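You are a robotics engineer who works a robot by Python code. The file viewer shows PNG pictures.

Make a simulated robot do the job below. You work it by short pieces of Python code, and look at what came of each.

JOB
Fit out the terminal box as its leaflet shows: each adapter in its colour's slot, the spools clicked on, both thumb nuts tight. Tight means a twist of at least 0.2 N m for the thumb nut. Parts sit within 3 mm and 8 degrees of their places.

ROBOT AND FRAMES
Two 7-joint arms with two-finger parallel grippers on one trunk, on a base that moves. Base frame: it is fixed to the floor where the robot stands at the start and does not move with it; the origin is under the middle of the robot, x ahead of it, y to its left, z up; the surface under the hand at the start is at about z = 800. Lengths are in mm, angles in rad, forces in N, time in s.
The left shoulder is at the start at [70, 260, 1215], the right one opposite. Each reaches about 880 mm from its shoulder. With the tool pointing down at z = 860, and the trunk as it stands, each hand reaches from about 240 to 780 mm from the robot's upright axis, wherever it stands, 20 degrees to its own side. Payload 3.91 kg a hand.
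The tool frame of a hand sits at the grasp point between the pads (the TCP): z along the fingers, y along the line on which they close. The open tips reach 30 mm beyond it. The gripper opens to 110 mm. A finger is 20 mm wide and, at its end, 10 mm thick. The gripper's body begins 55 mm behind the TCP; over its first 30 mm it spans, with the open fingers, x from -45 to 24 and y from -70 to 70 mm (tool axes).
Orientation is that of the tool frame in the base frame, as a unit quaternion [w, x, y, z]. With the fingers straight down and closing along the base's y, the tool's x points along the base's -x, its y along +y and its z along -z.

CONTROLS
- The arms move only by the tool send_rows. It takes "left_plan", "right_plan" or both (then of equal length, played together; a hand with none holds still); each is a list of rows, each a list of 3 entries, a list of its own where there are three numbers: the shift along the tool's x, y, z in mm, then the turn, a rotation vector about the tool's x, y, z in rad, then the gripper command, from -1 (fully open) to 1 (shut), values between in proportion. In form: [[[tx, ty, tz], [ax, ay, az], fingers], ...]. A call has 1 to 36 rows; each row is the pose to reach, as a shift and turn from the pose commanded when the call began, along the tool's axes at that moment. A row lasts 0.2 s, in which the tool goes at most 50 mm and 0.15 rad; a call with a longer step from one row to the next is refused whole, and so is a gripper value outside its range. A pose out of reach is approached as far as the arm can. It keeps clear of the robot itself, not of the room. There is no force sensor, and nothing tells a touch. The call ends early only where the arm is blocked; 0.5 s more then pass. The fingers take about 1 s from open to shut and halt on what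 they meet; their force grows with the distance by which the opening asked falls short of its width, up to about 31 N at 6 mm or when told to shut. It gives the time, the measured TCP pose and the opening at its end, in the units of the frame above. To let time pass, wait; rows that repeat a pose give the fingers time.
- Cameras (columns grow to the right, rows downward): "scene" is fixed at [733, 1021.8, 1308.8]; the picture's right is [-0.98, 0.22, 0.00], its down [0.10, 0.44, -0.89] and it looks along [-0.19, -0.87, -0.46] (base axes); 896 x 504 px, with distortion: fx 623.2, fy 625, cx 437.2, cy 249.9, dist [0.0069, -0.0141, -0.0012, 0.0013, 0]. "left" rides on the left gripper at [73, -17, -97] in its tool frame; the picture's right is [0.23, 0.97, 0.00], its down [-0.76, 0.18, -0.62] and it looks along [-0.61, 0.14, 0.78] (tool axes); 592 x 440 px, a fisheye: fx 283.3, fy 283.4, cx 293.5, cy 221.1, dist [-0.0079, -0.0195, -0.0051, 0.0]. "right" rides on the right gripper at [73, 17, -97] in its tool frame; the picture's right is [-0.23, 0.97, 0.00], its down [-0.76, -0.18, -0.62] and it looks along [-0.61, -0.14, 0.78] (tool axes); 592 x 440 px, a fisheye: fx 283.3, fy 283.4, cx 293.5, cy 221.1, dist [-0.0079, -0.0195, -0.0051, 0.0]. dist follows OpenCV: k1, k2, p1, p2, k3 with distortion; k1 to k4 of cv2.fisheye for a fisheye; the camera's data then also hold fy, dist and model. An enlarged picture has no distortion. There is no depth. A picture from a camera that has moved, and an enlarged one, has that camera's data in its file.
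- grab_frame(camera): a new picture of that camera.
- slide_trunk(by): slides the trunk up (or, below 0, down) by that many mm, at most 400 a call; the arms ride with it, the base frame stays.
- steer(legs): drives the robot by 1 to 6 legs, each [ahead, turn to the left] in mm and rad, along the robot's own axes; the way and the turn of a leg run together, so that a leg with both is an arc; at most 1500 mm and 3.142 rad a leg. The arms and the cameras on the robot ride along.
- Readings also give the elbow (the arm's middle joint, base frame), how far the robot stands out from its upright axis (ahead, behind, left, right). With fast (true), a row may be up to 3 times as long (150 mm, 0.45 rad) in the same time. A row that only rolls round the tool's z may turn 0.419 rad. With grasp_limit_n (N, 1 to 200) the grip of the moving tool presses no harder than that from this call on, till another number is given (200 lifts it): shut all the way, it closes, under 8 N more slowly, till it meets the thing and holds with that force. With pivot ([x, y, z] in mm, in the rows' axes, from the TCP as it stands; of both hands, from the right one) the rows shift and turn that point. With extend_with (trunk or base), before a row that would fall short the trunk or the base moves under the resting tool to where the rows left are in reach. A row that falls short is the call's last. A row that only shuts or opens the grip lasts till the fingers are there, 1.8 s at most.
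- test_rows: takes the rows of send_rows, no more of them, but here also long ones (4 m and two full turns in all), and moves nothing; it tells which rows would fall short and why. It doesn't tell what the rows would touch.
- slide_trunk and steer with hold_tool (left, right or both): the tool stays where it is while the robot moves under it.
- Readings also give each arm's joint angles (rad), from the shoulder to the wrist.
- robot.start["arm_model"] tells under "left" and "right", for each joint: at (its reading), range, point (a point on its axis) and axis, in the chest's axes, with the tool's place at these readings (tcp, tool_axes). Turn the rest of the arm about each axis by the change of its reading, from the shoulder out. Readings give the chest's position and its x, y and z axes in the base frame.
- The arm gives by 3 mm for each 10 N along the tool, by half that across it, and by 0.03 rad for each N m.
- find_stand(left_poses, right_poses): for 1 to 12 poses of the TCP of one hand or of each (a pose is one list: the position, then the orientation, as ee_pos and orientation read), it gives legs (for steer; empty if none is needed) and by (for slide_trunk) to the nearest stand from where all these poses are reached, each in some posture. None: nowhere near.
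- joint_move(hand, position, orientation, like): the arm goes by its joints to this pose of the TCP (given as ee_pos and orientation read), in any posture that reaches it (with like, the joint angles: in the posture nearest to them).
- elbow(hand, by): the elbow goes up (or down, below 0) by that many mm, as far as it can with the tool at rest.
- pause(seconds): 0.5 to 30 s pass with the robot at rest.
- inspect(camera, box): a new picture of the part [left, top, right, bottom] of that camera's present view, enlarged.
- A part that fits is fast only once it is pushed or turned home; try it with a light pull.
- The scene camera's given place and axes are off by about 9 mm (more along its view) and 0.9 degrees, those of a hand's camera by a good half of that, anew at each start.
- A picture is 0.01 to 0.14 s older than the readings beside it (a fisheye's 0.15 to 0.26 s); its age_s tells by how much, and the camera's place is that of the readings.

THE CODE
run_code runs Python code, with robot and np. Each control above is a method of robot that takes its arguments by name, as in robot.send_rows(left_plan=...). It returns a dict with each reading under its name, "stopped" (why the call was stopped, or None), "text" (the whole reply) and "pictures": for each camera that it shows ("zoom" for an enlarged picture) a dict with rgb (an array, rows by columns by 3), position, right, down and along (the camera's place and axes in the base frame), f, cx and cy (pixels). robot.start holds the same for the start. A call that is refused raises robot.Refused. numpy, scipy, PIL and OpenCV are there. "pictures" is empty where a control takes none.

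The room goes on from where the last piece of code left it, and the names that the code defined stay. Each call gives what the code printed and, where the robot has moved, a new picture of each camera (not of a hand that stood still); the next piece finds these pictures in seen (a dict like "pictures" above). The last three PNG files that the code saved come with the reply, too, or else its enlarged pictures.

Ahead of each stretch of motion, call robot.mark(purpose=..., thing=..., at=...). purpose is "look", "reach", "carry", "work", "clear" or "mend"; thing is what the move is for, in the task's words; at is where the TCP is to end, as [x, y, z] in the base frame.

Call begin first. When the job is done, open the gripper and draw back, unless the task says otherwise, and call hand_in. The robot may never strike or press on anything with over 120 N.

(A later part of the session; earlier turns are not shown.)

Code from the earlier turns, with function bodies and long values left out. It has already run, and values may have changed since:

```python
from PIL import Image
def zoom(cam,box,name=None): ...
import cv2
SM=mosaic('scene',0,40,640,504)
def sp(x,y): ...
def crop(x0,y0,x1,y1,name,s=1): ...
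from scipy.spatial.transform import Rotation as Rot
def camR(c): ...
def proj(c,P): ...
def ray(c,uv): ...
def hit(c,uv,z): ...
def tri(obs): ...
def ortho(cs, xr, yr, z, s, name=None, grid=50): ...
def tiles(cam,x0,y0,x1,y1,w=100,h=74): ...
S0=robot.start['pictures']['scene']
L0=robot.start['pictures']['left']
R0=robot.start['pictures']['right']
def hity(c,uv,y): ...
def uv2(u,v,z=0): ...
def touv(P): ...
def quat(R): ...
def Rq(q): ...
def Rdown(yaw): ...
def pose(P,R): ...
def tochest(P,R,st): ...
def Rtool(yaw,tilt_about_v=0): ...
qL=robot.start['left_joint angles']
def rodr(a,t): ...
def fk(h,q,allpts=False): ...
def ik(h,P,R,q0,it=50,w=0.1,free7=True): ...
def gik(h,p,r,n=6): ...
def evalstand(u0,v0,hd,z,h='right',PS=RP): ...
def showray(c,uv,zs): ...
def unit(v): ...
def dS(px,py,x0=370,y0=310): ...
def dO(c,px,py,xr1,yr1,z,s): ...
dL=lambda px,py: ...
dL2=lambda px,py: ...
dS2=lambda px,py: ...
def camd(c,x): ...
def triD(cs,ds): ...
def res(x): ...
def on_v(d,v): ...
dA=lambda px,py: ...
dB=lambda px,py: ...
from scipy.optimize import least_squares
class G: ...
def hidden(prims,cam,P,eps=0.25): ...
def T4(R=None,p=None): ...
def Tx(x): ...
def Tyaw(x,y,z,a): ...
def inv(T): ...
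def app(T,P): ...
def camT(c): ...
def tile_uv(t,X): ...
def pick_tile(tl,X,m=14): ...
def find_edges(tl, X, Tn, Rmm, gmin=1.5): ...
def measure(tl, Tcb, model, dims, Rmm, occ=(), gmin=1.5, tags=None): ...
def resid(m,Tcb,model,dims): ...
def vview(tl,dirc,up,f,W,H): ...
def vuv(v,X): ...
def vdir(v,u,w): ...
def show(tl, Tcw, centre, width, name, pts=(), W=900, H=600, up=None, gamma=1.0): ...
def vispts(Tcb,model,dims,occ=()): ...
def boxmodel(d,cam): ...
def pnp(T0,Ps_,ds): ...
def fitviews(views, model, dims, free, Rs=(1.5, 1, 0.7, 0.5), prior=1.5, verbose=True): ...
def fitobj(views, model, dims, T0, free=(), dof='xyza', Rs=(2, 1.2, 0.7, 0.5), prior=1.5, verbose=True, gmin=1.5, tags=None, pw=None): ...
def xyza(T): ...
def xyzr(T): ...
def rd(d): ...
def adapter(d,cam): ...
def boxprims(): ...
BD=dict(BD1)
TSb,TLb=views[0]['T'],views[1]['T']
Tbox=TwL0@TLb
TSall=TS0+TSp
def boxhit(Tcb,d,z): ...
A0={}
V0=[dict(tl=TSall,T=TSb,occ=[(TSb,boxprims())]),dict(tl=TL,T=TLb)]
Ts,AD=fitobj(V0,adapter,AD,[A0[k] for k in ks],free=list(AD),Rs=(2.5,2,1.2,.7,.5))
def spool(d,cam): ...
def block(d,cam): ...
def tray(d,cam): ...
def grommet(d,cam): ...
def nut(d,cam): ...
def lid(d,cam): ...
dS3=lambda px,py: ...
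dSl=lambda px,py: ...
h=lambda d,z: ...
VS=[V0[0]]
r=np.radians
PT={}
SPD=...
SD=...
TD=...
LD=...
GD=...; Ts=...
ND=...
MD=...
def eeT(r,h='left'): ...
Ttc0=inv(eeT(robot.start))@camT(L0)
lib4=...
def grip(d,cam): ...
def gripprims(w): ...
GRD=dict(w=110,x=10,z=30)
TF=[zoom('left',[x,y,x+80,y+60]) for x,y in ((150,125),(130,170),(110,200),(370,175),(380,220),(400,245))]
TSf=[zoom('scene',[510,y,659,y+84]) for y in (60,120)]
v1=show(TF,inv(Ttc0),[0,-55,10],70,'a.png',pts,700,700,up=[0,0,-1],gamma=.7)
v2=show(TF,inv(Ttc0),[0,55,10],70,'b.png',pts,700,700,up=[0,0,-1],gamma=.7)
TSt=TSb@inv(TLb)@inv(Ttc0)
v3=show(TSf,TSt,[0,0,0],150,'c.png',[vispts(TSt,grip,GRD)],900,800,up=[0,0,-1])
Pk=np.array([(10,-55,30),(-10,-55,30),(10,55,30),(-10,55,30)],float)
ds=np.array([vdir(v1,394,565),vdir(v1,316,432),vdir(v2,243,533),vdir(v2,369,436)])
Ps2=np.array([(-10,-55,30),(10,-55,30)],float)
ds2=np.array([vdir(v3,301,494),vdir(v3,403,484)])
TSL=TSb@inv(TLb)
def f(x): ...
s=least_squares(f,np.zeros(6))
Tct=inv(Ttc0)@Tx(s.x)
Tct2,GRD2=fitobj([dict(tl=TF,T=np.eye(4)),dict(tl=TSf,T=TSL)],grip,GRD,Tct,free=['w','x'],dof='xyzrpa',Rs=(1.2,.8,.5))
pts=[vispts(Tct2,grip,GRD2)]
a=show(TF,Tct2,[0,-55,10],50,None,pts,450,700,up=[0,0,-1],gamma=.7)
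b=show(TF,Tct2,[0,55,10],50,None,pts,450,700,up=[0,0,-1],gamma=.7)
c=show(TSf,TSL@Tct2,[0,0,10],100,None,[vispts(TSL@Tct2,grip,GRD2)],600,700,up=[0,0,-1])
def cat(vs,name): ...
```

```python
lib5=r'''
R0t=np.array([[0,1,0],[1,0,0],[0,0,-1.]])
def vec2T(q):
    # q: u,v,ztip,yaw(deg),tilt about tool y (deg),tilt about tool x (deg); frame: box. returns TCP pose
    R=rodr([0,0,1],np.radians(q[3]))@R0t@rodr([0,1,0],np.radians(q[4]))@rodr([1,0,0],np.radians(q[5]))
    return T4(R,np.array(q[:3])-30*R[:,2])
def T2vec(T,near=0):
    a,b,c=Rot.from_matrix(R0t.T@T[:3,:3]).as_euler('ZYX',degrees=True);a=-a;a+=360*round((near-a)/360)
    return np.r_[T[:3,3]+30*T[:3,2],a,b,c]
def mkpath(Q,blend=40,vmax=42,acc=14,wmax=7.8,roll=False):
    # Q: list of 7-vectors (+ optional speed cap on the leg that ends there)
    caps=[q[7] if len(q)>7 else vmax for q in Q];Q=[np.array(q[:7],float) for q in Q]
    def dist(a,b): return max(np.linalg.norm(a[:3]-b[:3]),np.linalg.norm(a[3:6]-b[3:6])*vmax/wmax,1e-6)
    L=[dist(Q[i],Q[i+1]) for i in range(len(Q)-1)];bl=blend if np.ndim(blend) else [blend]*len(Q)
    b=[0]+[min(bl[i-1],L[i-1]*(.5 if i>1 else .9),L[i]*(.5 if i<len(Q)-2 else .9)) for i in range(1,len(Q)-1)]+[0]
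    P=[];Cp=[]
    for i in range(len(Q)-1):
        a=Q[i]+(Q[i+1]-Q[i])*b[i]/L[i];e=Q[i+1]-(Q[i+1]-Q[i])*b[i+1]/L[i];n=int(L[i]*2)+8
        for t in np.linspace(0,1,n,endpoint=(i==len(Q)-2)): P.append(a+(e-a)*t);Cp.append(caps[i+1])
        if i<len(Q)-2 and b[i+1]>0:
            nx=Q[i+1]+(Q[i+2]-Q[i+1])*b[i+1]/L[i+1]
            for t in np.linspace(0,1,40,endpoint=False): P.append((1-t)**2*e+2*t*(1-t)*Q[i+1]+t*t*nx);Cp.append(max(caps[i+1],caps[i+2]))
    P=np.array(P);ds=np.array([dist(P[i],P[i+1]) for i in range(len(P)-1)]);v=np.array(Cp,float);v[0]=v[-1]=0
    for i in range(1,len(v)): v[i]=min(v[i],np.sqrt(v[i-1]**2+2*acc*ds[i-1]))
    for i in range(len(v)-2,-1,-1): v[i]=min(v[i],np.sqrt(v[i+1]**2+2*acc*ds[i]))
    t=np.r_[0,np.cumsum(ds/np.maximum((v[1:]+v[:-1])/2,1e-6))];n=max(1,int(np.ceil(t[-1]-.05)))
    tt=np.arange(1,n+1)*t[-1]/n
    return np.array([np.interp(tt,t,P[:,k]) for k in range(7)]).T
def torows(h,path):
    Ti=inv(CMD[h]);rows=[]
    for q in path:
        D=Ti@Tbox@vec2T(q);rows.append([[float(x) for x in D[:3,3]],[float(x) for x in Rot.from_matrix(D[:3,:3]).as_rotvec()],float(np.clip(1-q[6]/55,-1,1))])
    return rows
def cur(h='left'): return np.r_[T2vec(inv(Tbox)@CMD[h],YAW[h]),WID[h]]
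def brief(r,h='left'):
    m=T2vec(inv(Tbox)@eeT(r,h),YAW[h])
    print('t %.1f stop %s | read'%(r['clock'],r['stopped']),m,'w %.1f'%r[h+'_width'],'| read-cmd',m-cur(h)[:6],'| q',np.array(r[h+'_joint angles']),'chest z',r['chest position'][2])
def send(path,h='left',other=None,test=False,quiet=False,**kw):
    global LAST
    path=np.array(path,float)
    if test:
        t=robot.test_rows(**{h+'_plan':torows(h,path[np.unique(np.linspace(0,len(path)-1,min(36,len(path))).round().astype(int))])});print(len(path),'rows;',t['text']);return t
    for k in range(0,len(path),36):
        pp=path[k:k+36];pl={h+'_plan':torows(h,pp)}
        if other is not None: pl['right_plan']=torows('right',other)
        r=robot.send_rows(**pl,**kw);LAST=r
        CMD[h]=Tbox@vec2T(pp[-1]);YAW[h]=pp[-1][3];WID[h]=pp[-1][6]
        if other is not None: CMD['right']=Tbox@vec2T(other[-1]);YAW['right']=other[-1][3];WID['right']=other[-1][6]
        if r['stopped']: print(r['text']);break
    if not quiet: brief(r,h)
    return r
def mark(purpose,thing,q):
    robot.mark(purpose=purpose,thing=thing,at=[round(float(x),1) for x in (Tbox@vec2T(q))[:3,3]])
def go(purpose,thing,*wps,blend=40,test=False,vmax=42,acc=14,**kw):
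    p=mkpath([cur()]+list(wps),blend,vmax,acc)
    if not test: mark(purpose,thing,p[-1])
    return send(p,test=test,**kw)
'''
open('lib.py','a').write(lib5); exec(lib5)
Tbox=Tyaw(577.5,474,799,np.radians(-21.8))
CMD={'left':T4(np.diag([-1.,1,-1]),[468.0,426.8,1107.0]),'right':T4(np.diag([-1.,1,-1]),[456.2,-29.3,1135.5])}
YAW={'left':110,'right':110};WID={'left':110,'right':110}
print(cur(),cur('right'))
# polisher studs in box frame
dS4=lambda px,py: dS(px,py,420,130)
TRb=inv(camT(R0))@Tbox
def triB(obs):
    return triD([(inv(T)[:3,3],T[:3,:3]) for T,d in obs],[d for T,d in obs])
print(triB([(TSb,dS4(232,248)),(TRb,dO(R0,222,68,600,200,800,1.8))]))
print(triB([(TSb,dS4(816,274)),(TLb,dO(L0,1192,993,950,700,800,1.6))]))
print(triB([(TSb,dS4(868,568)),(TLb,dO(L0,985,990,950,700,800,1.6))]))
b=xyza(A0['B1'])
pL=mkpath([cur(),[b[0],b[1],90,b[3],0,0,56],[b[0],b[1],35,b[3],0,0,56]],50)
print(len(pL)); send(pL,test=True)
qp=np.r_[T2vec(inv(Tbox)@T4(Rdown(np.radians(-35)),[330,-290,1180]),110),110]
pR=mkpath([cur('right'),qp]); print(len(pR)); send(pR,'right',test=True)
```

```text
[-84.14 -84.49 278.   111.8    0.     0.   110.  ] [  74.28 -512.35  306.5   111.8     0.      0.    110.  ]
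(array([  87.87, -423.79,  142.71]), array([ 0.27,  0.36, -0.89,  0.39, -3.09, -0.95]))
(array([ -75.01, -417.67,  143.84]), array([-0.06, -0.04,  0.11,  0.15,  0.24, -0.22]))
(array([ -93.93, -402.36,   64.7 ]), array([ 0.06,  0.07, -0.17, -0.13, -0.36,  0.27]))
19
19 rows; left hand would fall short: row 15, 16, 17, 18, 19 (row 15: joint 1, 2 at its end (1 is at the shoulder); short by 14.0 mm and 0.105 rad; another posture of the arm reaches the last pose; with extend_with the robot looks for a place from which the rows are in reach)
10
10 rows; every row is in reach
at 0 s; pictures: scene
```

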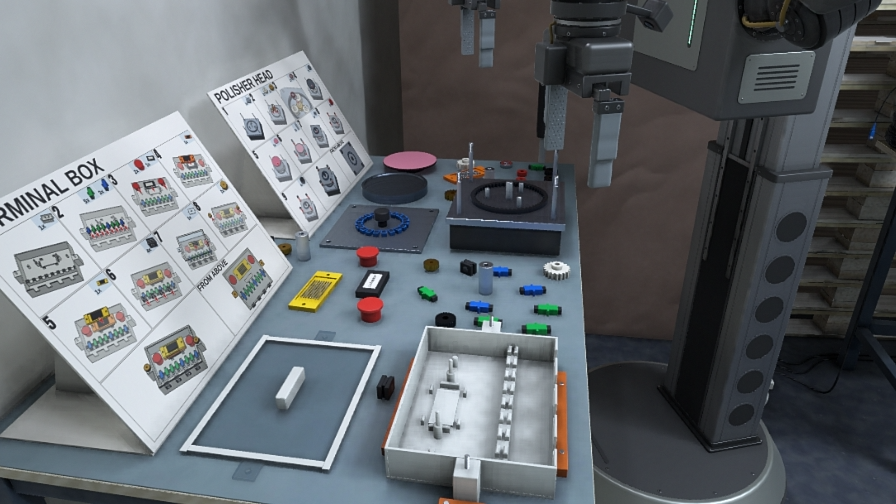

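```python
STAND=(0.4,0.8,0.0,1214)
def qik(vec,q0=(1.5,.4,-1.9,1.8,-1.1,0,1.5),st=None,h='left'):
    T=Tbox@vec2T(vec); p,r=tochest(T[:3,3],T[:3,:3],st or STAND); q,err,mg=ik(h,p,r,q0,it=80); return q,err,mg[:6].min(),fk(h,q,True)[2][3],p
tests={k:[*xyza(T)[:2],2,xyza(T)[3],0,0] for k,T in A0.items()}
tests.update(s1=[-30,87.5,19,0,0,0],s8=[-30,-87.5,19,0,0,0],pegL=[42,81,15,0,0,0],sp1=[181,-181,12,0,0,0],sp2=[230,-342,12,0,0,0],split=[200,-265,2,0,0,0],hov=[27,-223,200,0,0,0])
for k,v in tests.items():
    q,err,mg,el,p=qik(v); print('%-5s'%k,p.round(0),'err %.0f'%err,q,'mg %.2f'%mg,el.round(0))
qh=qik(tests['hov'])[0]
for t in np.linspace(0,1,6):
    p,R=fk('left',np.array(qL)*(1-t)+qh*t); print(p.round(0),R[:,2])
```

```text
G1    [ 518.  298. -383.] err 0 [ 1.52  0.66 -1.93  1.67 -1.19 -0.08  0.62] mg 0.28 [386. 469. -27.]
B1    [ 519.  256. -383.] err 0 [ 1.53  0.56 -1.94  1.67 -1.18 -0.07  0.68] mg 0.28 [404. 438. -26.]
G2    [ 457.  330. -383.] err 0 [ 1.5   0.82 -1.92  1.9  -1.2  -0.17  0.81] mg 0.26 [348. 517. -29.]
G3    [ 424.  286. -383.] err 0 [ 1.51  0.74 -1.96  2.05 -1.2  -0.23  0.92] mg 0.26 [367. 495. -29.]
B2    [ 426.  228. -383.] err 0 [ 1.53  0.58 -1.99  2.04 -1.19 -0.23  1.28] mg 0.28 [402. 442. -26.]
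B3    [ 459.  160. -383.] err 0 [ 1.54  0.38 -1.99  1.87 -1.17 -0.15  1.16] mg 0.30 [432. 372. -22.]
G4    [ 586.  201. -383.] err 0 [ 1.52  0.34 -1.94  1.31 -1.19  0.05 -0.15] mg 0.28 [435. 359. -30.]
s1    [ 582.  566. -366.] err 0 [ 1.48  0.76 -1.9   0.72 -1.25  0.25 -0.37] mg 0.22 [361. 501. -37.]
s8    [ 517.  403. -366.] err 0 [ 1.54  0.86 -1.91  1.6  -1.22 -0.03  0.35] mg 0.25 [337. 529. -17.]
pegL  [ 646.  533. -370.] err 11 [ 1.47  0.44 -2.57  0.37 -0.88  0.88 -0.06] mg 0.00 [415. 405. -61.]
sp1   [ 678.  238. -373.] err 0 [ 1.49  0.11 -2.07  0.55 -1.21  0.38  0.15] mg 0.25 [446. 273. -47.]
sp2   [ 664.   70. -373.] err 0 [ 1.5  -0.24 -2.42  0.5  -1.03  0.67  0.58] mg 0.15 [430. 149. -47.]
split [ 664.  153. -383.] err 0 [ 1.47 -0.02 -2.04  0.57 -1.21  0.33  0.29] mg 0.25 [444. 225. -53.]
hov   [ 519.  256. -185.] err 0 [ 2.05  0.56 -2.07  1.85 -1.24  0.32  0.86] mg 0.23 [374. 438. 141.]
[ 468.  426. -107.] [ 0.  0. -1.]
[ 391.  553. -129.] [ 0.15 -0.17 -0.97]
[ 379.  515. -229.] [ 0.18 -0.46 -0.87]
[ 433.  377. -275.] [ 0.04 -0.63 -0.77]
[ 475.  260. -254.] [-0.12 -0.48 -0.87]
[ 519.  256. -185.] [ 0. -0. -1.]
at 0 s; pictures: none, as the robot has not moved
```

```python
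b=xyza(A0['B1'])
vh=[b[0],b[1],160,b[3],0,0]
qh=qik(vh)[0]; T=Tbox@vec2T(vh)
mark('reach','blue adapter',[b[0],b[1],2,b[3],0,0])
r=robot.joint_move(hand='left',position=[float(x) for x in T[:3,3]],orientation=quat(T[:3,:3]),like=[float(x) for x in qh])
CMD['left']=T;YAW['left']=b[3];LAST=r
print(r['text']); brief(r)
```

```text
clock: 6.0
left_ee_pos: [519.8, 257.6, 989.8]
left_orientation: [-0.001, 0.836, 0.548, 0.002]
left_width: 110.1
left_joint angles: [1.915, 0.583, -1.988, 1.838, -1.283, 0.213, 0.812]
left_elbow: [386.4, 444.1, 1310.8]
right_ee_pos: [456.5, -29.3, 1135.6]
right_orientation: [0.0, 0.001, 1.0, -0.001]
right_width: 110.3
right_joint angles: [2.187, 0.089, -1.775, 1.773, -1.295, 0.571, -3.012]
right_elbow: [383.6, -263.9, 1428.3]
trunk travel left (down, up): [-725.0, 215.0]
robot x, y, heading: [-3.2, -3.3, 0.002]
stands out: [588.0, 284.0, 521.0, 330.0]
chest position: [-1.6, 0.6, 1213.1]
chest axes: [[1.0, 0.0, -0.0002], [0.0, 1.0, -0.0002], [0.0002, 0.0002, 1.0]]
t 6.0 stop None | read [  26.81 -222.22  160.8    -1.71    0.25   -0.03] w 110.1 | read-cmd [-0.07  1.2   0.8   0.06  0.25 -0.03] | q [ 1.92  0.58 -1.99  1.84 -1.28  0.21  0.81] chest z 1213.1
at 6 s; pictures: scene, left
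```

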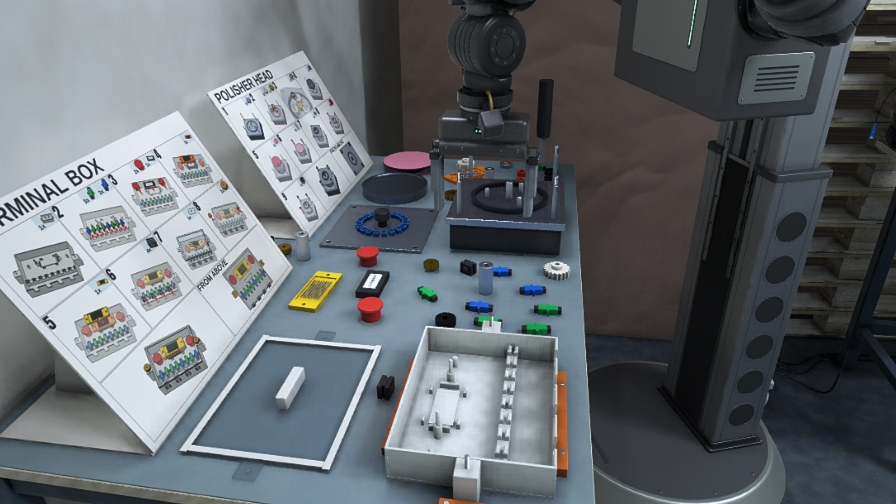

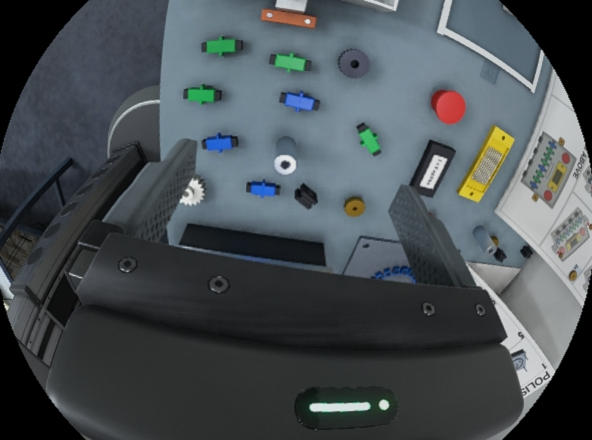

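```python
lib6=r'''
def fish(X):
    c=dict(L0);c.update(position=np.zeros(3),right=[1,0,0],down=[0,1,0],along=[0,0,1]);return proj(c,X)
def cover(X,cam='left',maxn=40):
    # enlarged tiles that cover camera-frame points X
    if cam=='left': uv=fish(X);W,H,w,h=592,440,76,76
    else:
        c=dict(S0);c.update(position=np.zeros(3),right=[1,0,0],down=[0,1,0],along=[0,0,1]);uv=proj(c,X);W,H,w,h=896,504,149,84
    uv=uv[(uv[:,0]>2)&(uv[:,0]<W-2)&(uv[:,1]>2)&(uv[:,1]<H-2)];out=[]
    while len(uv) and len(out)<maxn:
        p=uv[np.argmin(uv[:,1]+uv[:,0]*.3)];nb=uv[(np.abs(uv[:,0]-p[0])<w-14)&(np.abs(uv[:,1]-p[1])<h-14)]
        x0=max(nb[:,0].min(),p[0]-(w-14)*.7);y0=nb[:,1].min();ins=nb[(nb[:,0]>=x0)&(nb[:,0]<=x0+w-14)&(nb[:,1]<=y0+h-14)]
        ins=np.r_[ins,[p]];c_=(ins.min(0)+ins.max(0))/2
        x=float(np.clip(c_[0]-w/2,0,W-w));y=float(np.clip(c_[1]-h/2,0,H-h))
        try: out.append(zoom(cam,[x,y,x+w,y+h]))
        except Exception as e: pass
        keep=~((np.abs(uv[:,0]-c_[0])<=w/2-6)&(np.abs(uv[:,1]-c_[1])<=h/2-6));keep&=~(uv==p).all(1);uv=uv[keep]
    return out
def fitcam(tl,T,objs,occ,Rs=(2,1.2,.7,.5),T0=None,pp=2.,pr=.01):
    # objs: list of (Tobj,model,dims); T: box->camera ; occ(T) -> list
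    T0=T if T0 is None else T0
    for Rmm in Rs:
        oc=occ(T);ms=[measure(tl,T@To,m,d,Rmm,oc) for To,m,d in objs];cam=inv(T)[:3,3]
        P=np.concatenate([app(To,m(d,app(inv(To),cam)).out()[0][q['ids']]) for (To,m,d),q in zip(objs,ms)]);N=np.concatenate([q['N'] for q in ms]);D=np.concatenate([q['D']*q['w'] for q in ms])
        def f(x):
            Tn=Tx(x)@T;E=Tn@inv(T0)
            return np.r_[(unit(app(Tn,P))*N).sum(1)*D,E[:3,3]/pp*.1,cv2.Rodrigues(E[:3,:3])[0].ravel()/pr*.1]
        s=least_squares(f,np.zeros(6),x_scale=[1,1,1,.005,.005,.005],loss='cauchy',f_scale=max(.1,Rmm/4));T=Tx(s.x)@T
    fitcam.info='n %d/%d med %.3f inl %.2f'%(len(P),sum(len(q['vis']) for q in ms),np.median(np.abs(s.fun)),np.mean(np.abs(s.fun)<.2))
    return T
def allocc(T,w,held=None,skip=()):
    oc=[(Tct,gripprims(w)),(T,BOXPR)]
    for k,To in PT.items():
        if k not in skip: oc.append((T@To,MD[k][0](MD[k][1],np.array([0,0,500.])).prims))
    if held is not None: oc.append((Tct@held[0],held[1](held[2],np.array([0,0,500.])).prims))
    return oc
def snap(use,extra=(),Rs=(2,1.2,.7,.5),T=None,held=None,log=True,maxn=40):
    global SN
    r=LAST;w=r['left_width'];T0=Tct@inv(eeT(r))@Tbox if T is None else T
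    objs=[(np.eye(4),boxmodel,BD) if k=='box' else (PT[k],*MD[k]) for k in use]
    oc=allocc(T0,w,held);X=[vispts(T0@To,m,d,oc) for To,m,d in objs]+[app(T0,np.reshape(e,(-1,3))) for e in extra]
    if held is not None: X.append(vispts(Tct@held[0],held[1],held[2]))
    tl=cover(np.concatenate(X),maxn=maxn)
    T=fitcam(tl,T0,objs,lambda T:allocc(T,w,held),Rs) if use else T0
    SN=dict(tl=tl,T=T,r={k:v for k,v in r.items() if k!='pictures'},cmd=CMD['left'].copy(),given=camT(tl[0]),use=list(use),w=w,held=held,occ=allocc(T,w,held),stand=STANDID)
    SN['vec']=T2vec(inv(T)@Tct,YAW['left'])
    if use:
        print('snap',len(tl),'tiles',fitcam.info,'| seen',SN['vec'],'| seen-cmd',SN['vec']-cur()[:6])
        if log: LOG.append({k:v for k,v in SN.items() if k not in ('tl','occ')})
    return SN
def overlay(sn,keys,centre,width,name='a.png',W=900,H=600,more=(),**kw):
    T=sn['T'];pts=[vispts(T,boxmodel,BD,sn['occ']) if k=='box' else vispts(T@PT[k],*MD[k],sn['occ']) for k in keys]+list(more)
    return show(sn['tl'],T,centre,width,name,pts,W,H,**kw)
'''
open('lib.py','a').write(lib6); exec(lib6)
for k,T in A0.items(): PT[k]=T;MD[k]=(adapter,AD)
def cylm(d,cam):
    g=G('cylm',cam,2.5);g.cyl(0,0,d['r'],0,d['h']);return g
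PT['spacer']=Tyaw(24.5,-276,0,0);MD['spacer']=(cylm,dict(r=11,h=50))
PT['spacer'],d_=fitobj(V0,cylm,MD['spacer'][1],PT['spacer'],free=['r','h'],dof='xy',Rs=(3,2,1,.5));MD['spacer']=(cylm,d_);print(rd(d_),xyza(PT['spacer']))
BOXPR=boxprims();STANDID=0
LOG=[dict(T=TLb,r={k:v for k,v in robot.start.items() if k!='pictures'},cmd=None,given=camT(L0),stand=0,use=['box'])]
Tct=Tct2
sn=snap(['box','G1','G2','G3','G4','B1','B2','B3','spacer','nut1','split','sp1'],Rs=(5,4,3,2,1.2,.7,.5))
overlay(sn,sn['use'],[50,-230,0],330,'a.png',1000,800)
p4=zoom('left',[470,215,545,275],'b.png')
```

```text
n [139, 108] of [144, 144] med 0.061 inl 0.79
{'r': 10.95, 'h': 47.38} [  23.04 -276.79    0.      0.  ]
<string>:34: RuntimeWarning: divide by zero encountered in scalar divide
snap 12 tiles n 0/0 med 0.000 inl 1.00 | seen [  26.81 -222.22  160.8    -1.71    0.25   -0.03] | seen-cmd [-0.07  1.2   0.8   0.06  0.25 -0.03]
at 6 s; pictures: a.png, b.png
```

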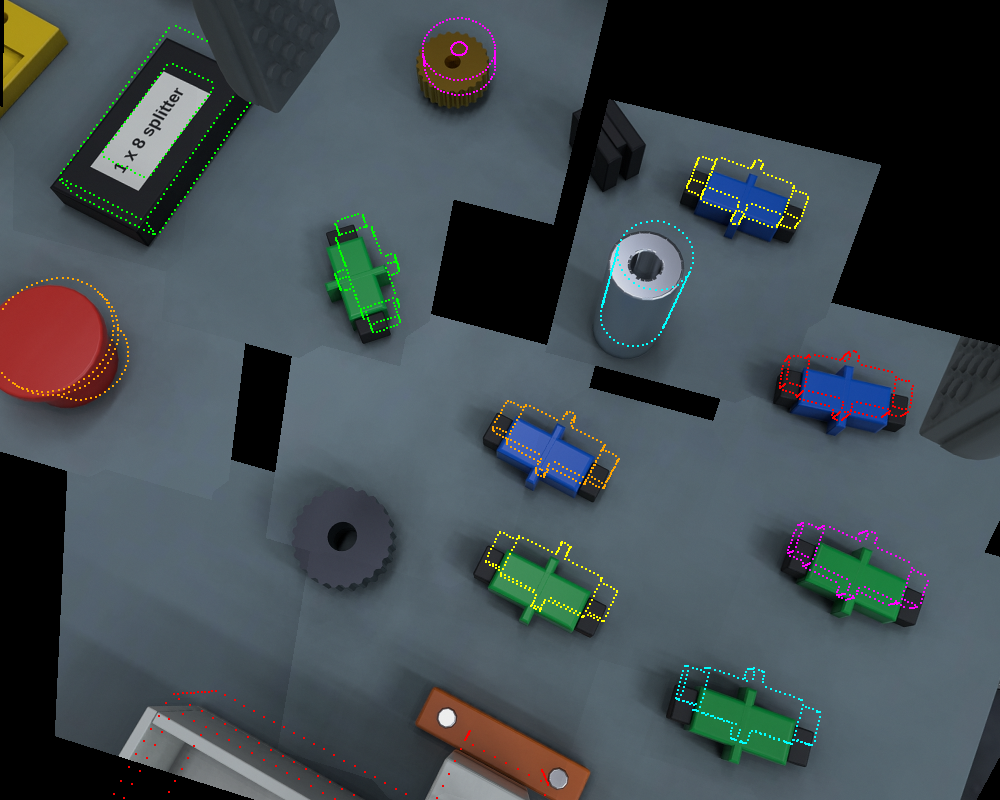

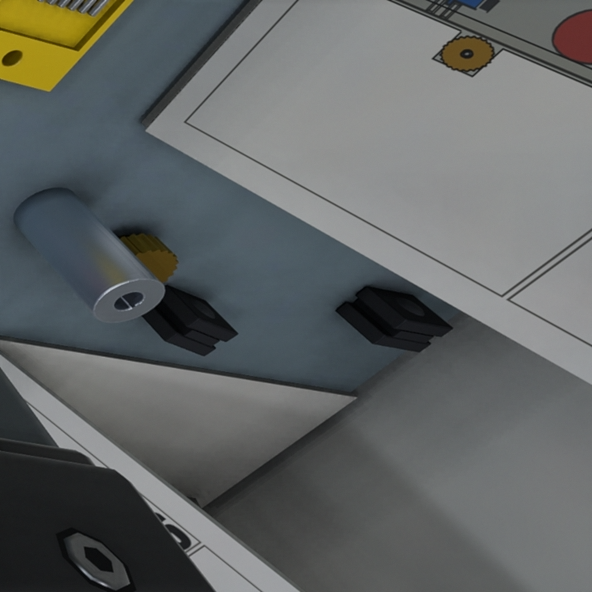

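```python
src_=open('lib.py').read().replace("""        Ti=inv(Tco);vis&=~hidden(pr,Ti[:3,3],app(Ti,X),eps=-0.6)""","""        if np.linalg.norm(Tco[:3,3]-Tcb[:3,3])<7 and np.abs(Tco[:3,:3]-Tcb[:3,:3]).max()<.3 and len(pr)==len(g.prims): continue
        Ti=inv(Tco);vis&=~hidden(pr,Ti[:3,3],app(Ti,X),eps=-0.6)""")
open('lib.py','w').write(src_); exec(src_)
LOG=LOG[:1]
T=sn['T']@Tyaw(-2,-5,0,0)
sn=snap(['box','G1','G2','G3','G4','B1','B2','B3','spacer','nut1','split','sp1'],Rs=(4,3,2,1.2,.7,.5),T=T)
overlay(sn,sn['use'],[50,-230,0],330,'a.png',1000,800)
def tdir(t,u,v): return unit([(u-t['cx'])/t['f'],(v-t['cy'])/t['f'],1])
print('gr4',boxhit(sn['T'],tdir(p4,394,318),9),'gr3',boxhit(sn['T'],tdir(p4,190,318),9),'wall',boxhit(sn['T'],tdir(p4,356,398),0),boxhit(sn['T'],tdir(p4,466,316),0))
print('leaflet corners',boxhit(sn['T'],tdir(p4,141,124),0),boxhit(sn['T'],tdir(p4,2,342),2))
```

```text
snap 12 tiles n 419/3533 med 0.090 inl 0.76 | seen [  22.91 -215.68  160.6    -1.13    0.6    -0.88] | seen-cmd [-3.97  7.73  0.6   0.64  0.6  -0.88]
gr4 [ 509.81 -346.82    9.  ] gr3 [ 427.7  -362.28    9.  ] wall [ 553.2  -399.77    0.  ] [ 554.85 -346.53    0.  ]
leaflet corners [ 350.73 -286.55    0.  ] [ 370.12 -395.01    2.  ]
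at 6 s; pictures: a.png
```

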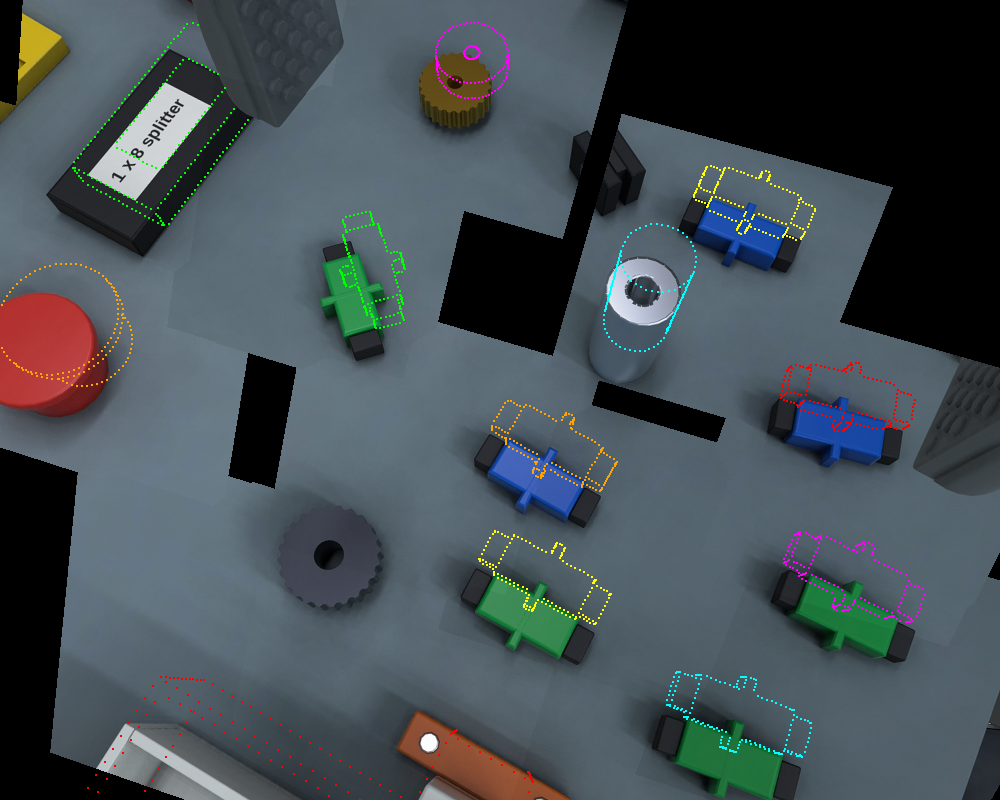

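```python
LOG=LOG[:1]
T=Tct@inv(eeT(LAST))@Tbox@Tyaw(1.5,5,0,0)
sn=snap(['box','G1','G2','G3','G4','B1','B2','B3','spacer','nut1','split','sp1'],Rs=(3,2,1.2,.7,.5),T=T)
overlay(sn,sn['use'],[50,-230,0],330,'a.png',1000,800)
print('gr4',boxhit(sn['T'],tdir(p4,394,318),9),'gr3',boxhit(sn['T'],tdir(p4,190,318),9),'wall',boxhit(sn['T'],tdir(p4,356,398),0),boxhit(sn['T'],tdir(p4,466,316),0))
print('leaflet corners',boxhit(sn['T'],tdir(p4,141,124),0),boxhit(sn['T'],tdir(p4,2,342),2))
for l in LOG: print(inv(eeT(l['r']))@l['given'])
```

```text
snap 12 tiles n 1791/3552 med 0.077 inl 0.86 | seen [  23.19 -224.48  158.19   -1.24   -1.05   -1.01] | seen-cmd [-3.69 -1.06 -1.81  0.53 -1.05 -1.01]
gr4 [ 514.22 -362.58    9.  ] gr3 [ 431.89 -378.27    9.  ] wall [ 560.88 -417.73    0.  ] [ 559.64 -362.64    0.  ]
leaflet corners [ 351.44 -300.72    0.  ] [ 374.76 -412.11    2.  ]
[[  0.22  -0.76  -0.61  74.14]
 [  0.97   0.18   0.14 -17.55]
 [ -0.    -0.62   0.78 -98.35]
 [  0.     0.     0.     1.  ]]
[[  0.23  -0.76  -0.61  72.92]
 [  0.97   0.18   0.14 -17.09]
 [ -0.    -0.62   0.78 -97.59]
 [  0.     0.     0.     1.  ]]
at 6 s; pictures: a.png
```

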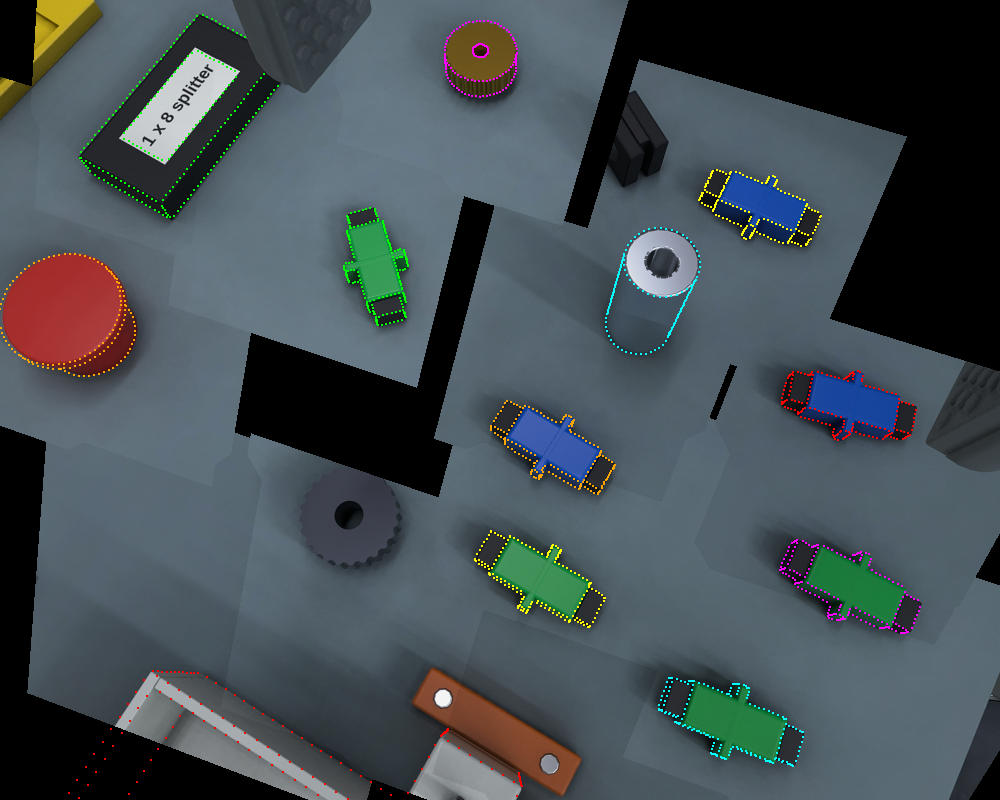

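```python
lib7=r'''
def logT(T): return np.r_[T[:3,3],cv2.Rodrigues(T[:3,:3])[0].ravel()]
def calib(logs,setbox=True,verbose=True):
    global Tct,Tbox
    def parts(x): return Tct@T4(p=[0,0,20])@Tx(x[:6])@T4(p=[0,0,-20]),Tbox@Tyaw(*x[6:10])
    def f(x):
        A,B=parts(x);r=[]
        for l in logs:
            E=logT(inv(eeT(l['r']))@B@inv(l['T'])@A);r.append(E/np.array([.6,.6,.6,.003,.003,.003]))
        for Tf in FING:
            E=logT(T4(p=[0,0,-20])@inv(Tf)@A@T4(p=[0,0,20]));r.append(E/np.array([.4,.25,.5,.012,.012,.012]))
        return np.concatenate(r)
    s=least_squares(f,np.zeros(10),x_scale=[1,1,1,.01,.01,.01,1,1,1,.01],loss='soft_l1',f_scale=2);A,B=parts(s.x)
    if verbose:
        for l in logs:
            E=logT(inv(eeT(l['r']))@B@inv(l['T'])@A);print('  res',E[:3],E[3:]*1000)
        for Tf in FING:
            E=logT(T4(p=[0,0,-20])@inv(Tf)@A@T4(p=[0,0,20]));print('  fing',E[:3],E[3:]*1000)
        print('cam in tool',inv(A)[:3,3],xyzr(Ttc0@A)[3:],'box',xyza(B))
    Tct=A
    if setbox: Tbox=B
'''
open('lib.py','a').write(lib7); exec(lib7)
FING=[Tct2]
calib(LOG)
print(cur())
```

```text
res [-0.22  0.08 -1.07] [1.61 6.62 0.45]
  res [-0.17 -0.16  1.07] [ -2.48 -11.09  -1.5 ]
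  fing [ 0.16  0.02 -0.  ] [14.83 11.53 21.6 ]
cam in tool [ 70.26 -20.79 -99.11] [0.24 0.09 0.63] box [578.24 474.91 800.55 -20.96]
[  23.23 -224.91  158.45   -2.61    0.      0.    110.  ]
at 6 s; pictures: none, as the robot has not moved
```

```python
for l in LOG: 
    print('box from given',xyzr(l['given']@l['T']),' from ee',xyzr(eeT(l['r'])@inv(Tct2)@l['T']), 'given-ee',xyzr(inv(Ttc0)@inv(eeT(l['r']))@l['given']))
TSt=TSb@inv(sn['T'])@Tct
TSf=cover(vispts(TSt,grip,GRD),'scene')
TF=cover(vispts(Tct,grip,GRD))
TSL=TSb@inv(sn['T'])
Tc3,GRD3=fitobj([dict(tl=TF,T=np.eye(4)),dict(tl=TSf,T=TSL)],grip,GRD2,Tct,free=['w','x'],dof='xyzrpa',Rs=(2,1.2,.8,.5)); print(rd(GRD3),xyzr(Ttc0@Tc3), inv(Tc3)[:3,3])
print(T2vec(inv(sn['T'])@Tc3))
pts=[vispts(Tc3,grip,GRD3)]
a=show(TF,Tc3,[0,-55,10],50,None,pts,300,600,up=[0,0,-1],gamma=.7)
b=show(TF,Tc3,[0,55,10],50,None,pts,300,600,up=[0,0,-1],gamma=.7)
c=show(TSf,TSL@Tc3,[0,0,0],160,None,[vispts(TSL@Tc3,grip,GRD3)],900,600,up=[0,0,-1])
cat([a,b,c],'a.png')
```

```text
box from given [576.28 474.91 798.95  -0.09  -0.32 -21.56]  from ee [577.54 468.73 798.35  -0.8    0.14 -22.17] given-ee [0. 0. 0. 0. 0. 0.]
box from given [584.18 477.23 802.39   0.58   0.18 -21.63]  from ee [582.51 478.54 807.27   1.5    0.68 -22.28] given-ee [ 0.18  0.54  1.4  -0.22  0.05 -0.01]
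n [94, 100] of [128, 104] med 0.043 inl 0.91
{'w': 111.32, 'x': 9.56, 'z': 30.0} [ 3.89  3.1  -0.02  0.48  0.12  1.04] [ 70.06 -22.75 -98.  ]
[  23.98 -224.13  159.17   -2.88   -0.35    0.07]
at 6 s; pictures: a.png
```

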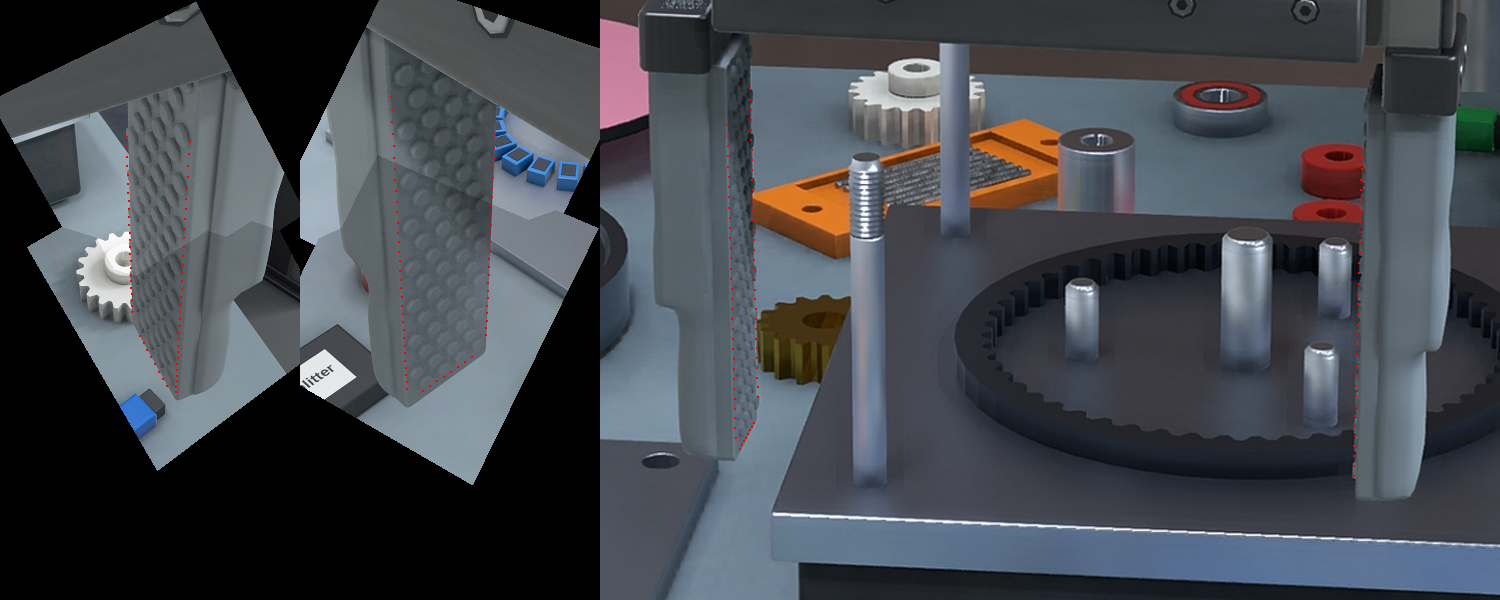

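```python
def grip2(d,cam):
    g=grip(d,cam);g.prims=g.prims[:-1]+[('b',np.array([-26,-72,-140]),np.array([d['bx'],72,d['bz']]))]
    g.line((d['bx'],-50,d['bz']),(d['bx'],50,d['bz']));return g
TFb=TF+[zoom('left',[x,y,x+76,y+76]) for x,y in ((120,205),(180,210),(240,215),(300,225),(360,235),(410,245))]
GRD4=dict(w=111,x=9.8,z=30,bx=24,bz=-55)
vs=[dict(tl=TFb,T=np.eye(4)),dict(tl=TSf,T=TSL),dict(tl=[SM],T=TSb@inv(TLb))]
c=show(TFb,Tc3,[10,0,-20],200,'b.png',[vispts(Tc3,grip2,GRD4)],900,500,up=[0,0,-1],gamma=.7)
c=show(TSf,TSL@Tc3,[0,0,-30],170,'c.png',[vispts(TSL@Tc3,grip2,GRD4)],900,600,up=[0,0,-1])
T_=TSb@inv(TLb)@Tc3
c=show([SM],T_,[0,0,-10],130,'a.png',[vispts(T_,grip2,GRD4)],700,700,up=[0,0,-1])
```

```text
at 6 s; pictures: b.png, c.png, a.png
```

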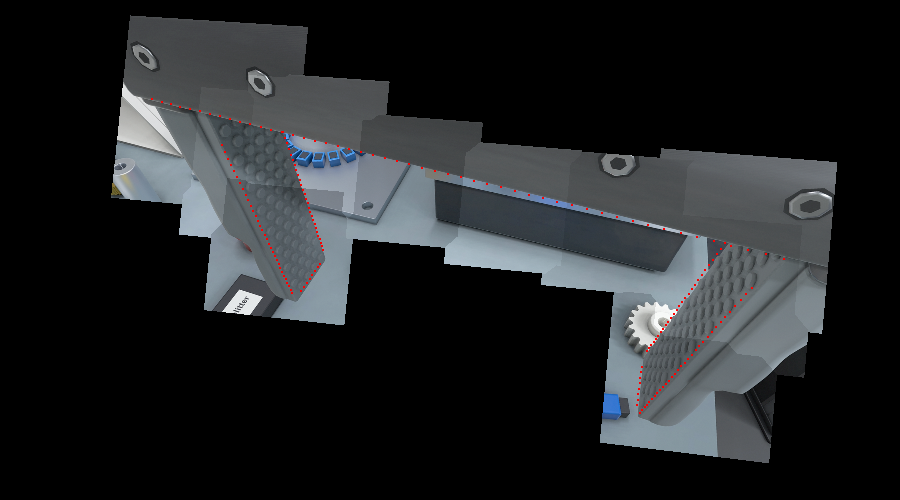

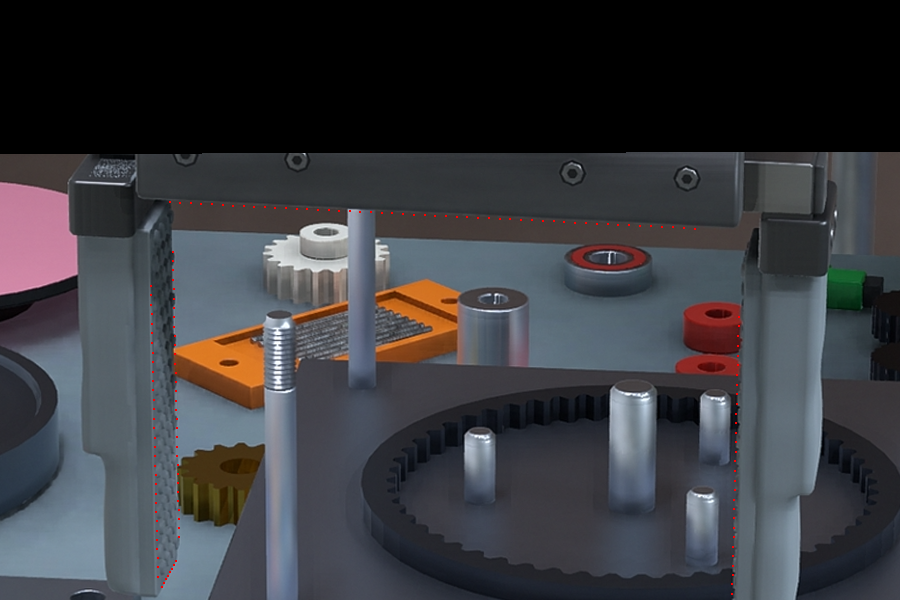

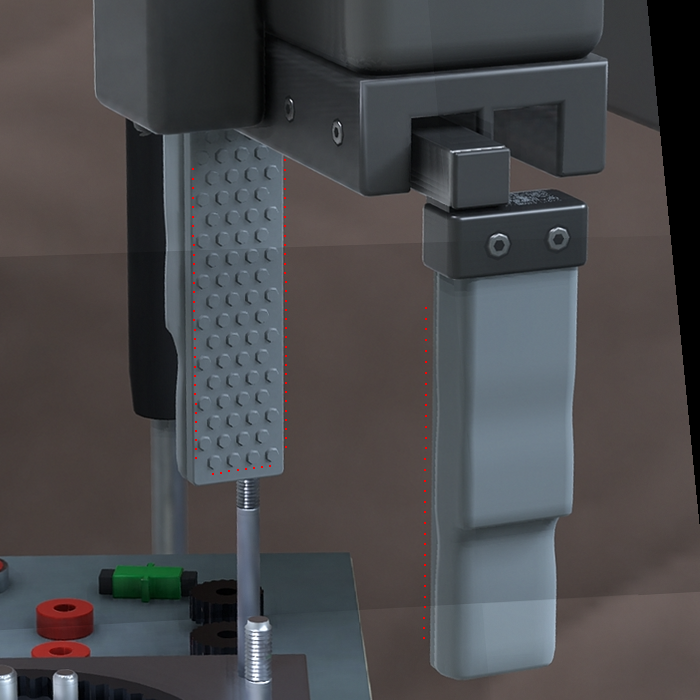

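```python
Tct,GRD4=fitobj(vs[:2],grip2,dict(GRD4,bz=-56),Tc3,free=['w','x','bx','bz'],dof='xyzrpa',Rs=(1.2,.8,.5)); print(rd(GRD4),xyzr(Ttc0@Tct), inv(Tct)[:3,3])
FING=[Tct.copy()]
# place the box frame so that the seen tool pose equals the commanded one (level box)
def rebase(sn=None,gain=1.):
    global Tbox
    sn=sn or SN; e=(T2vec(inv(sn['T'])@Tct,YAW['left'])-cur()[:6])*gain; p=cur()[:3]
    Tbox=Tbox@T4(p=p)@Tyaw(0,0,0,-np.radians(e[3]))@T4(p=-(p+e[:3]))
rebase(); print(xyza(Tbox),cur(),T2vec(inv(sn['T'])@Tct))
b=xyza(PT['B1'])
pL=mkpath([cur(),[b[0],b[1],22,b[3],0,0,54]],50,acc=8)
qp=np.r_[T2vec(inv(Tbox)@T4(Rdown(np.radians(-35)),[330,-290,1180]),110),110]
pR=mkpath([cur('right'),qp]); n=max(len(pL),len(pR))
pad=lambda p,n: np.r_[p,np.tile(p[-1],(n-len(p),1))]
print(len(pL),len(pR))
mark('reach','blue adapter',[b[0],b[1],2,b[3],0,0])
r=send(pad(pL,n),other=pad(pR,n))
sn=snap(['G1','B1','B2','B3','G4','spacer','nut1','G3'],Rs=(3,2,1.2,.7,.5),T=Tct@inv(CMD['left'])@Tbox)
overlay(sn,sn['use'],b[:3]+[0,-10,5],160,'a.png',900,600)
```

```text
n [150, 151] of [184, 154] med 0.047 inl 0.88
{'w': 111.35, 'x': 9.58, 'z': 30.0, 'bx': 25.05, 'bz': -56.03} [ 3.79  3.08 -0.03  0.5   0.14  0.92] [ 70.25 -22.61 -97.96]
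[576.76 474.67 799.83 -20.81] [  23.95 -224.21  159.17   -2.76    0.      0.    110.  ] [  23.95 -224.21  159.17   -2.76   -0.32    0.09]
9 10
t 8.8 stop None | read [  26.37 -223.14   21.37   -1.62    0.13   -0.22] w 54.6 | read-cmd [-0.51  0.27 -0.63  0.15  0.13 -0.22] | q [ 1.65  0.54 -2.08  1.71 -1.1  -0.    0.76] chest z 1215.7
snap 8 tiles n 722/781 med 0.058 inl 0.95 | seen [  28.   -222.23   22.63   -1.73    0.34    0.14] | seen-cmd [1.12 1.19 0.63 0.04 0.34 0.14]
at 9 s; pictures: scene, right, left, a.png
```

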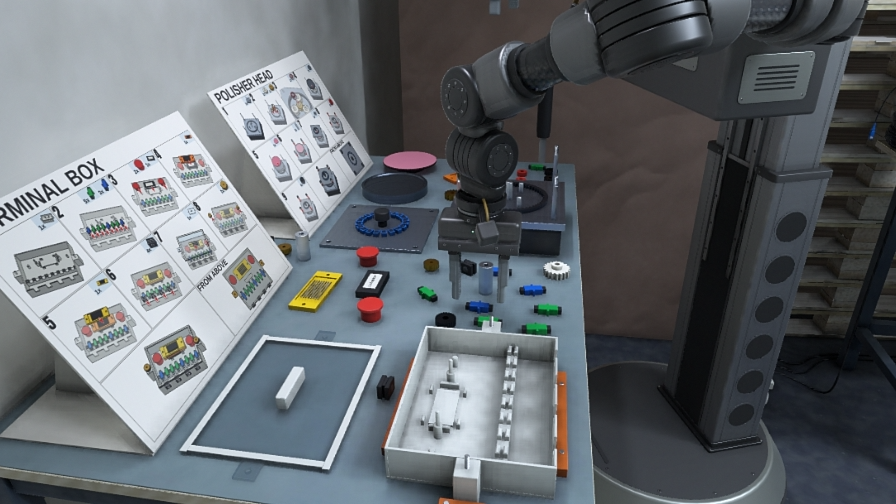

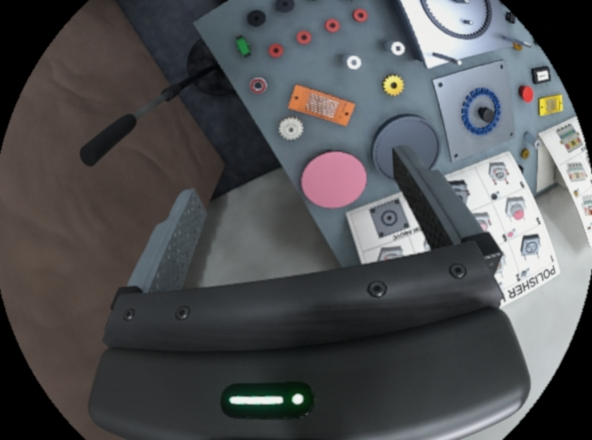

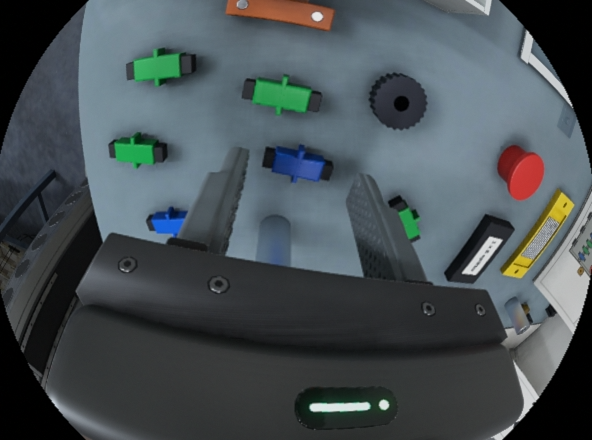

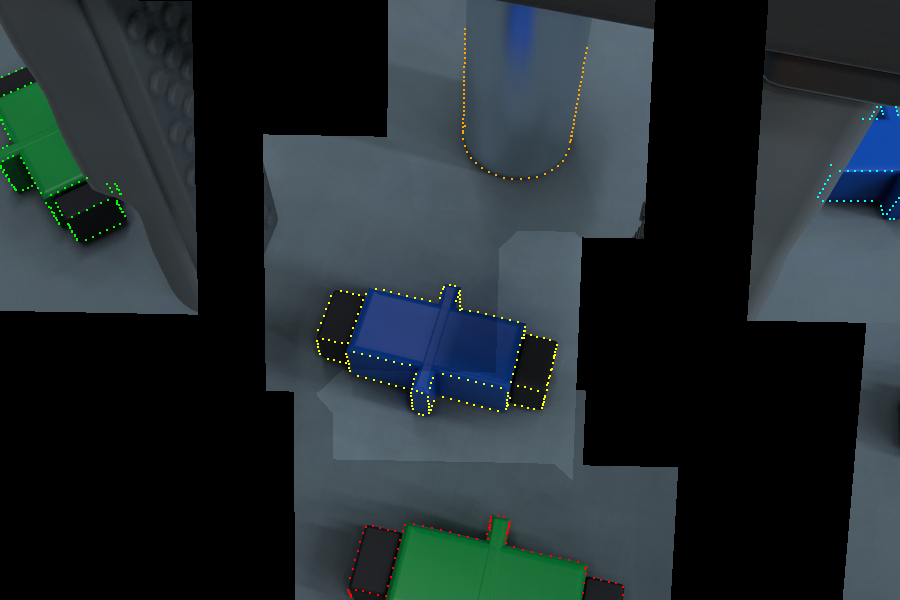

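```python
GRD5=dict(GRD4,w=54+1.35)
TSL=TSb@inv(sn['T'])
TSf=cover(vispts(TSL@Tct,grip2,GRD5),'scene'); TF=cover(vispts(Tct,grip2,GRD5))
vs2=[dict(tl=TF,T=np.eye(4)),dict(tl=TSf,T=TSL)]
Tc5,G5_=fitobj(vs2,grip2,GRD5,Tct,free=['w'],dof='xyzrpa',Rs=(1.2,.8,.5)); print(rd(G5_),xyzr(inv(Tct)@Tc5),T2vec(inv(sn['T'])@Tc5))
a=show(TF,Tct,[0,0,10],90,None,[vispts(Tct,grip2,G5_)],700,600,up=[0,0,-1],gamma=.7)
c=show(TSf,TSL@Tct,[0,0,0],110,None,[vispts(TSL@Tct,grip2,G5_)],700,600,up=[0,0,-1])
cat([a,c],'a.png')
TR2=[zoom('right',[x,y,x+76,y+76]) for x,y in ((205,10),(280,70),(230,50))]
```

```text
n [160, 146] of [186, 154] med 0.065 inl 0.78
{'w': 56.24, 'x': 9.58, 'z': 30.0, 'bx': 25.05, 'bz': -56.03} [ 0.26 -0.18  3.26  0.28  2.62  0.21] [  27.72 -220.56   19.41   -1.95    2.96    0.42]
at 9 s; pictures: a.png
```

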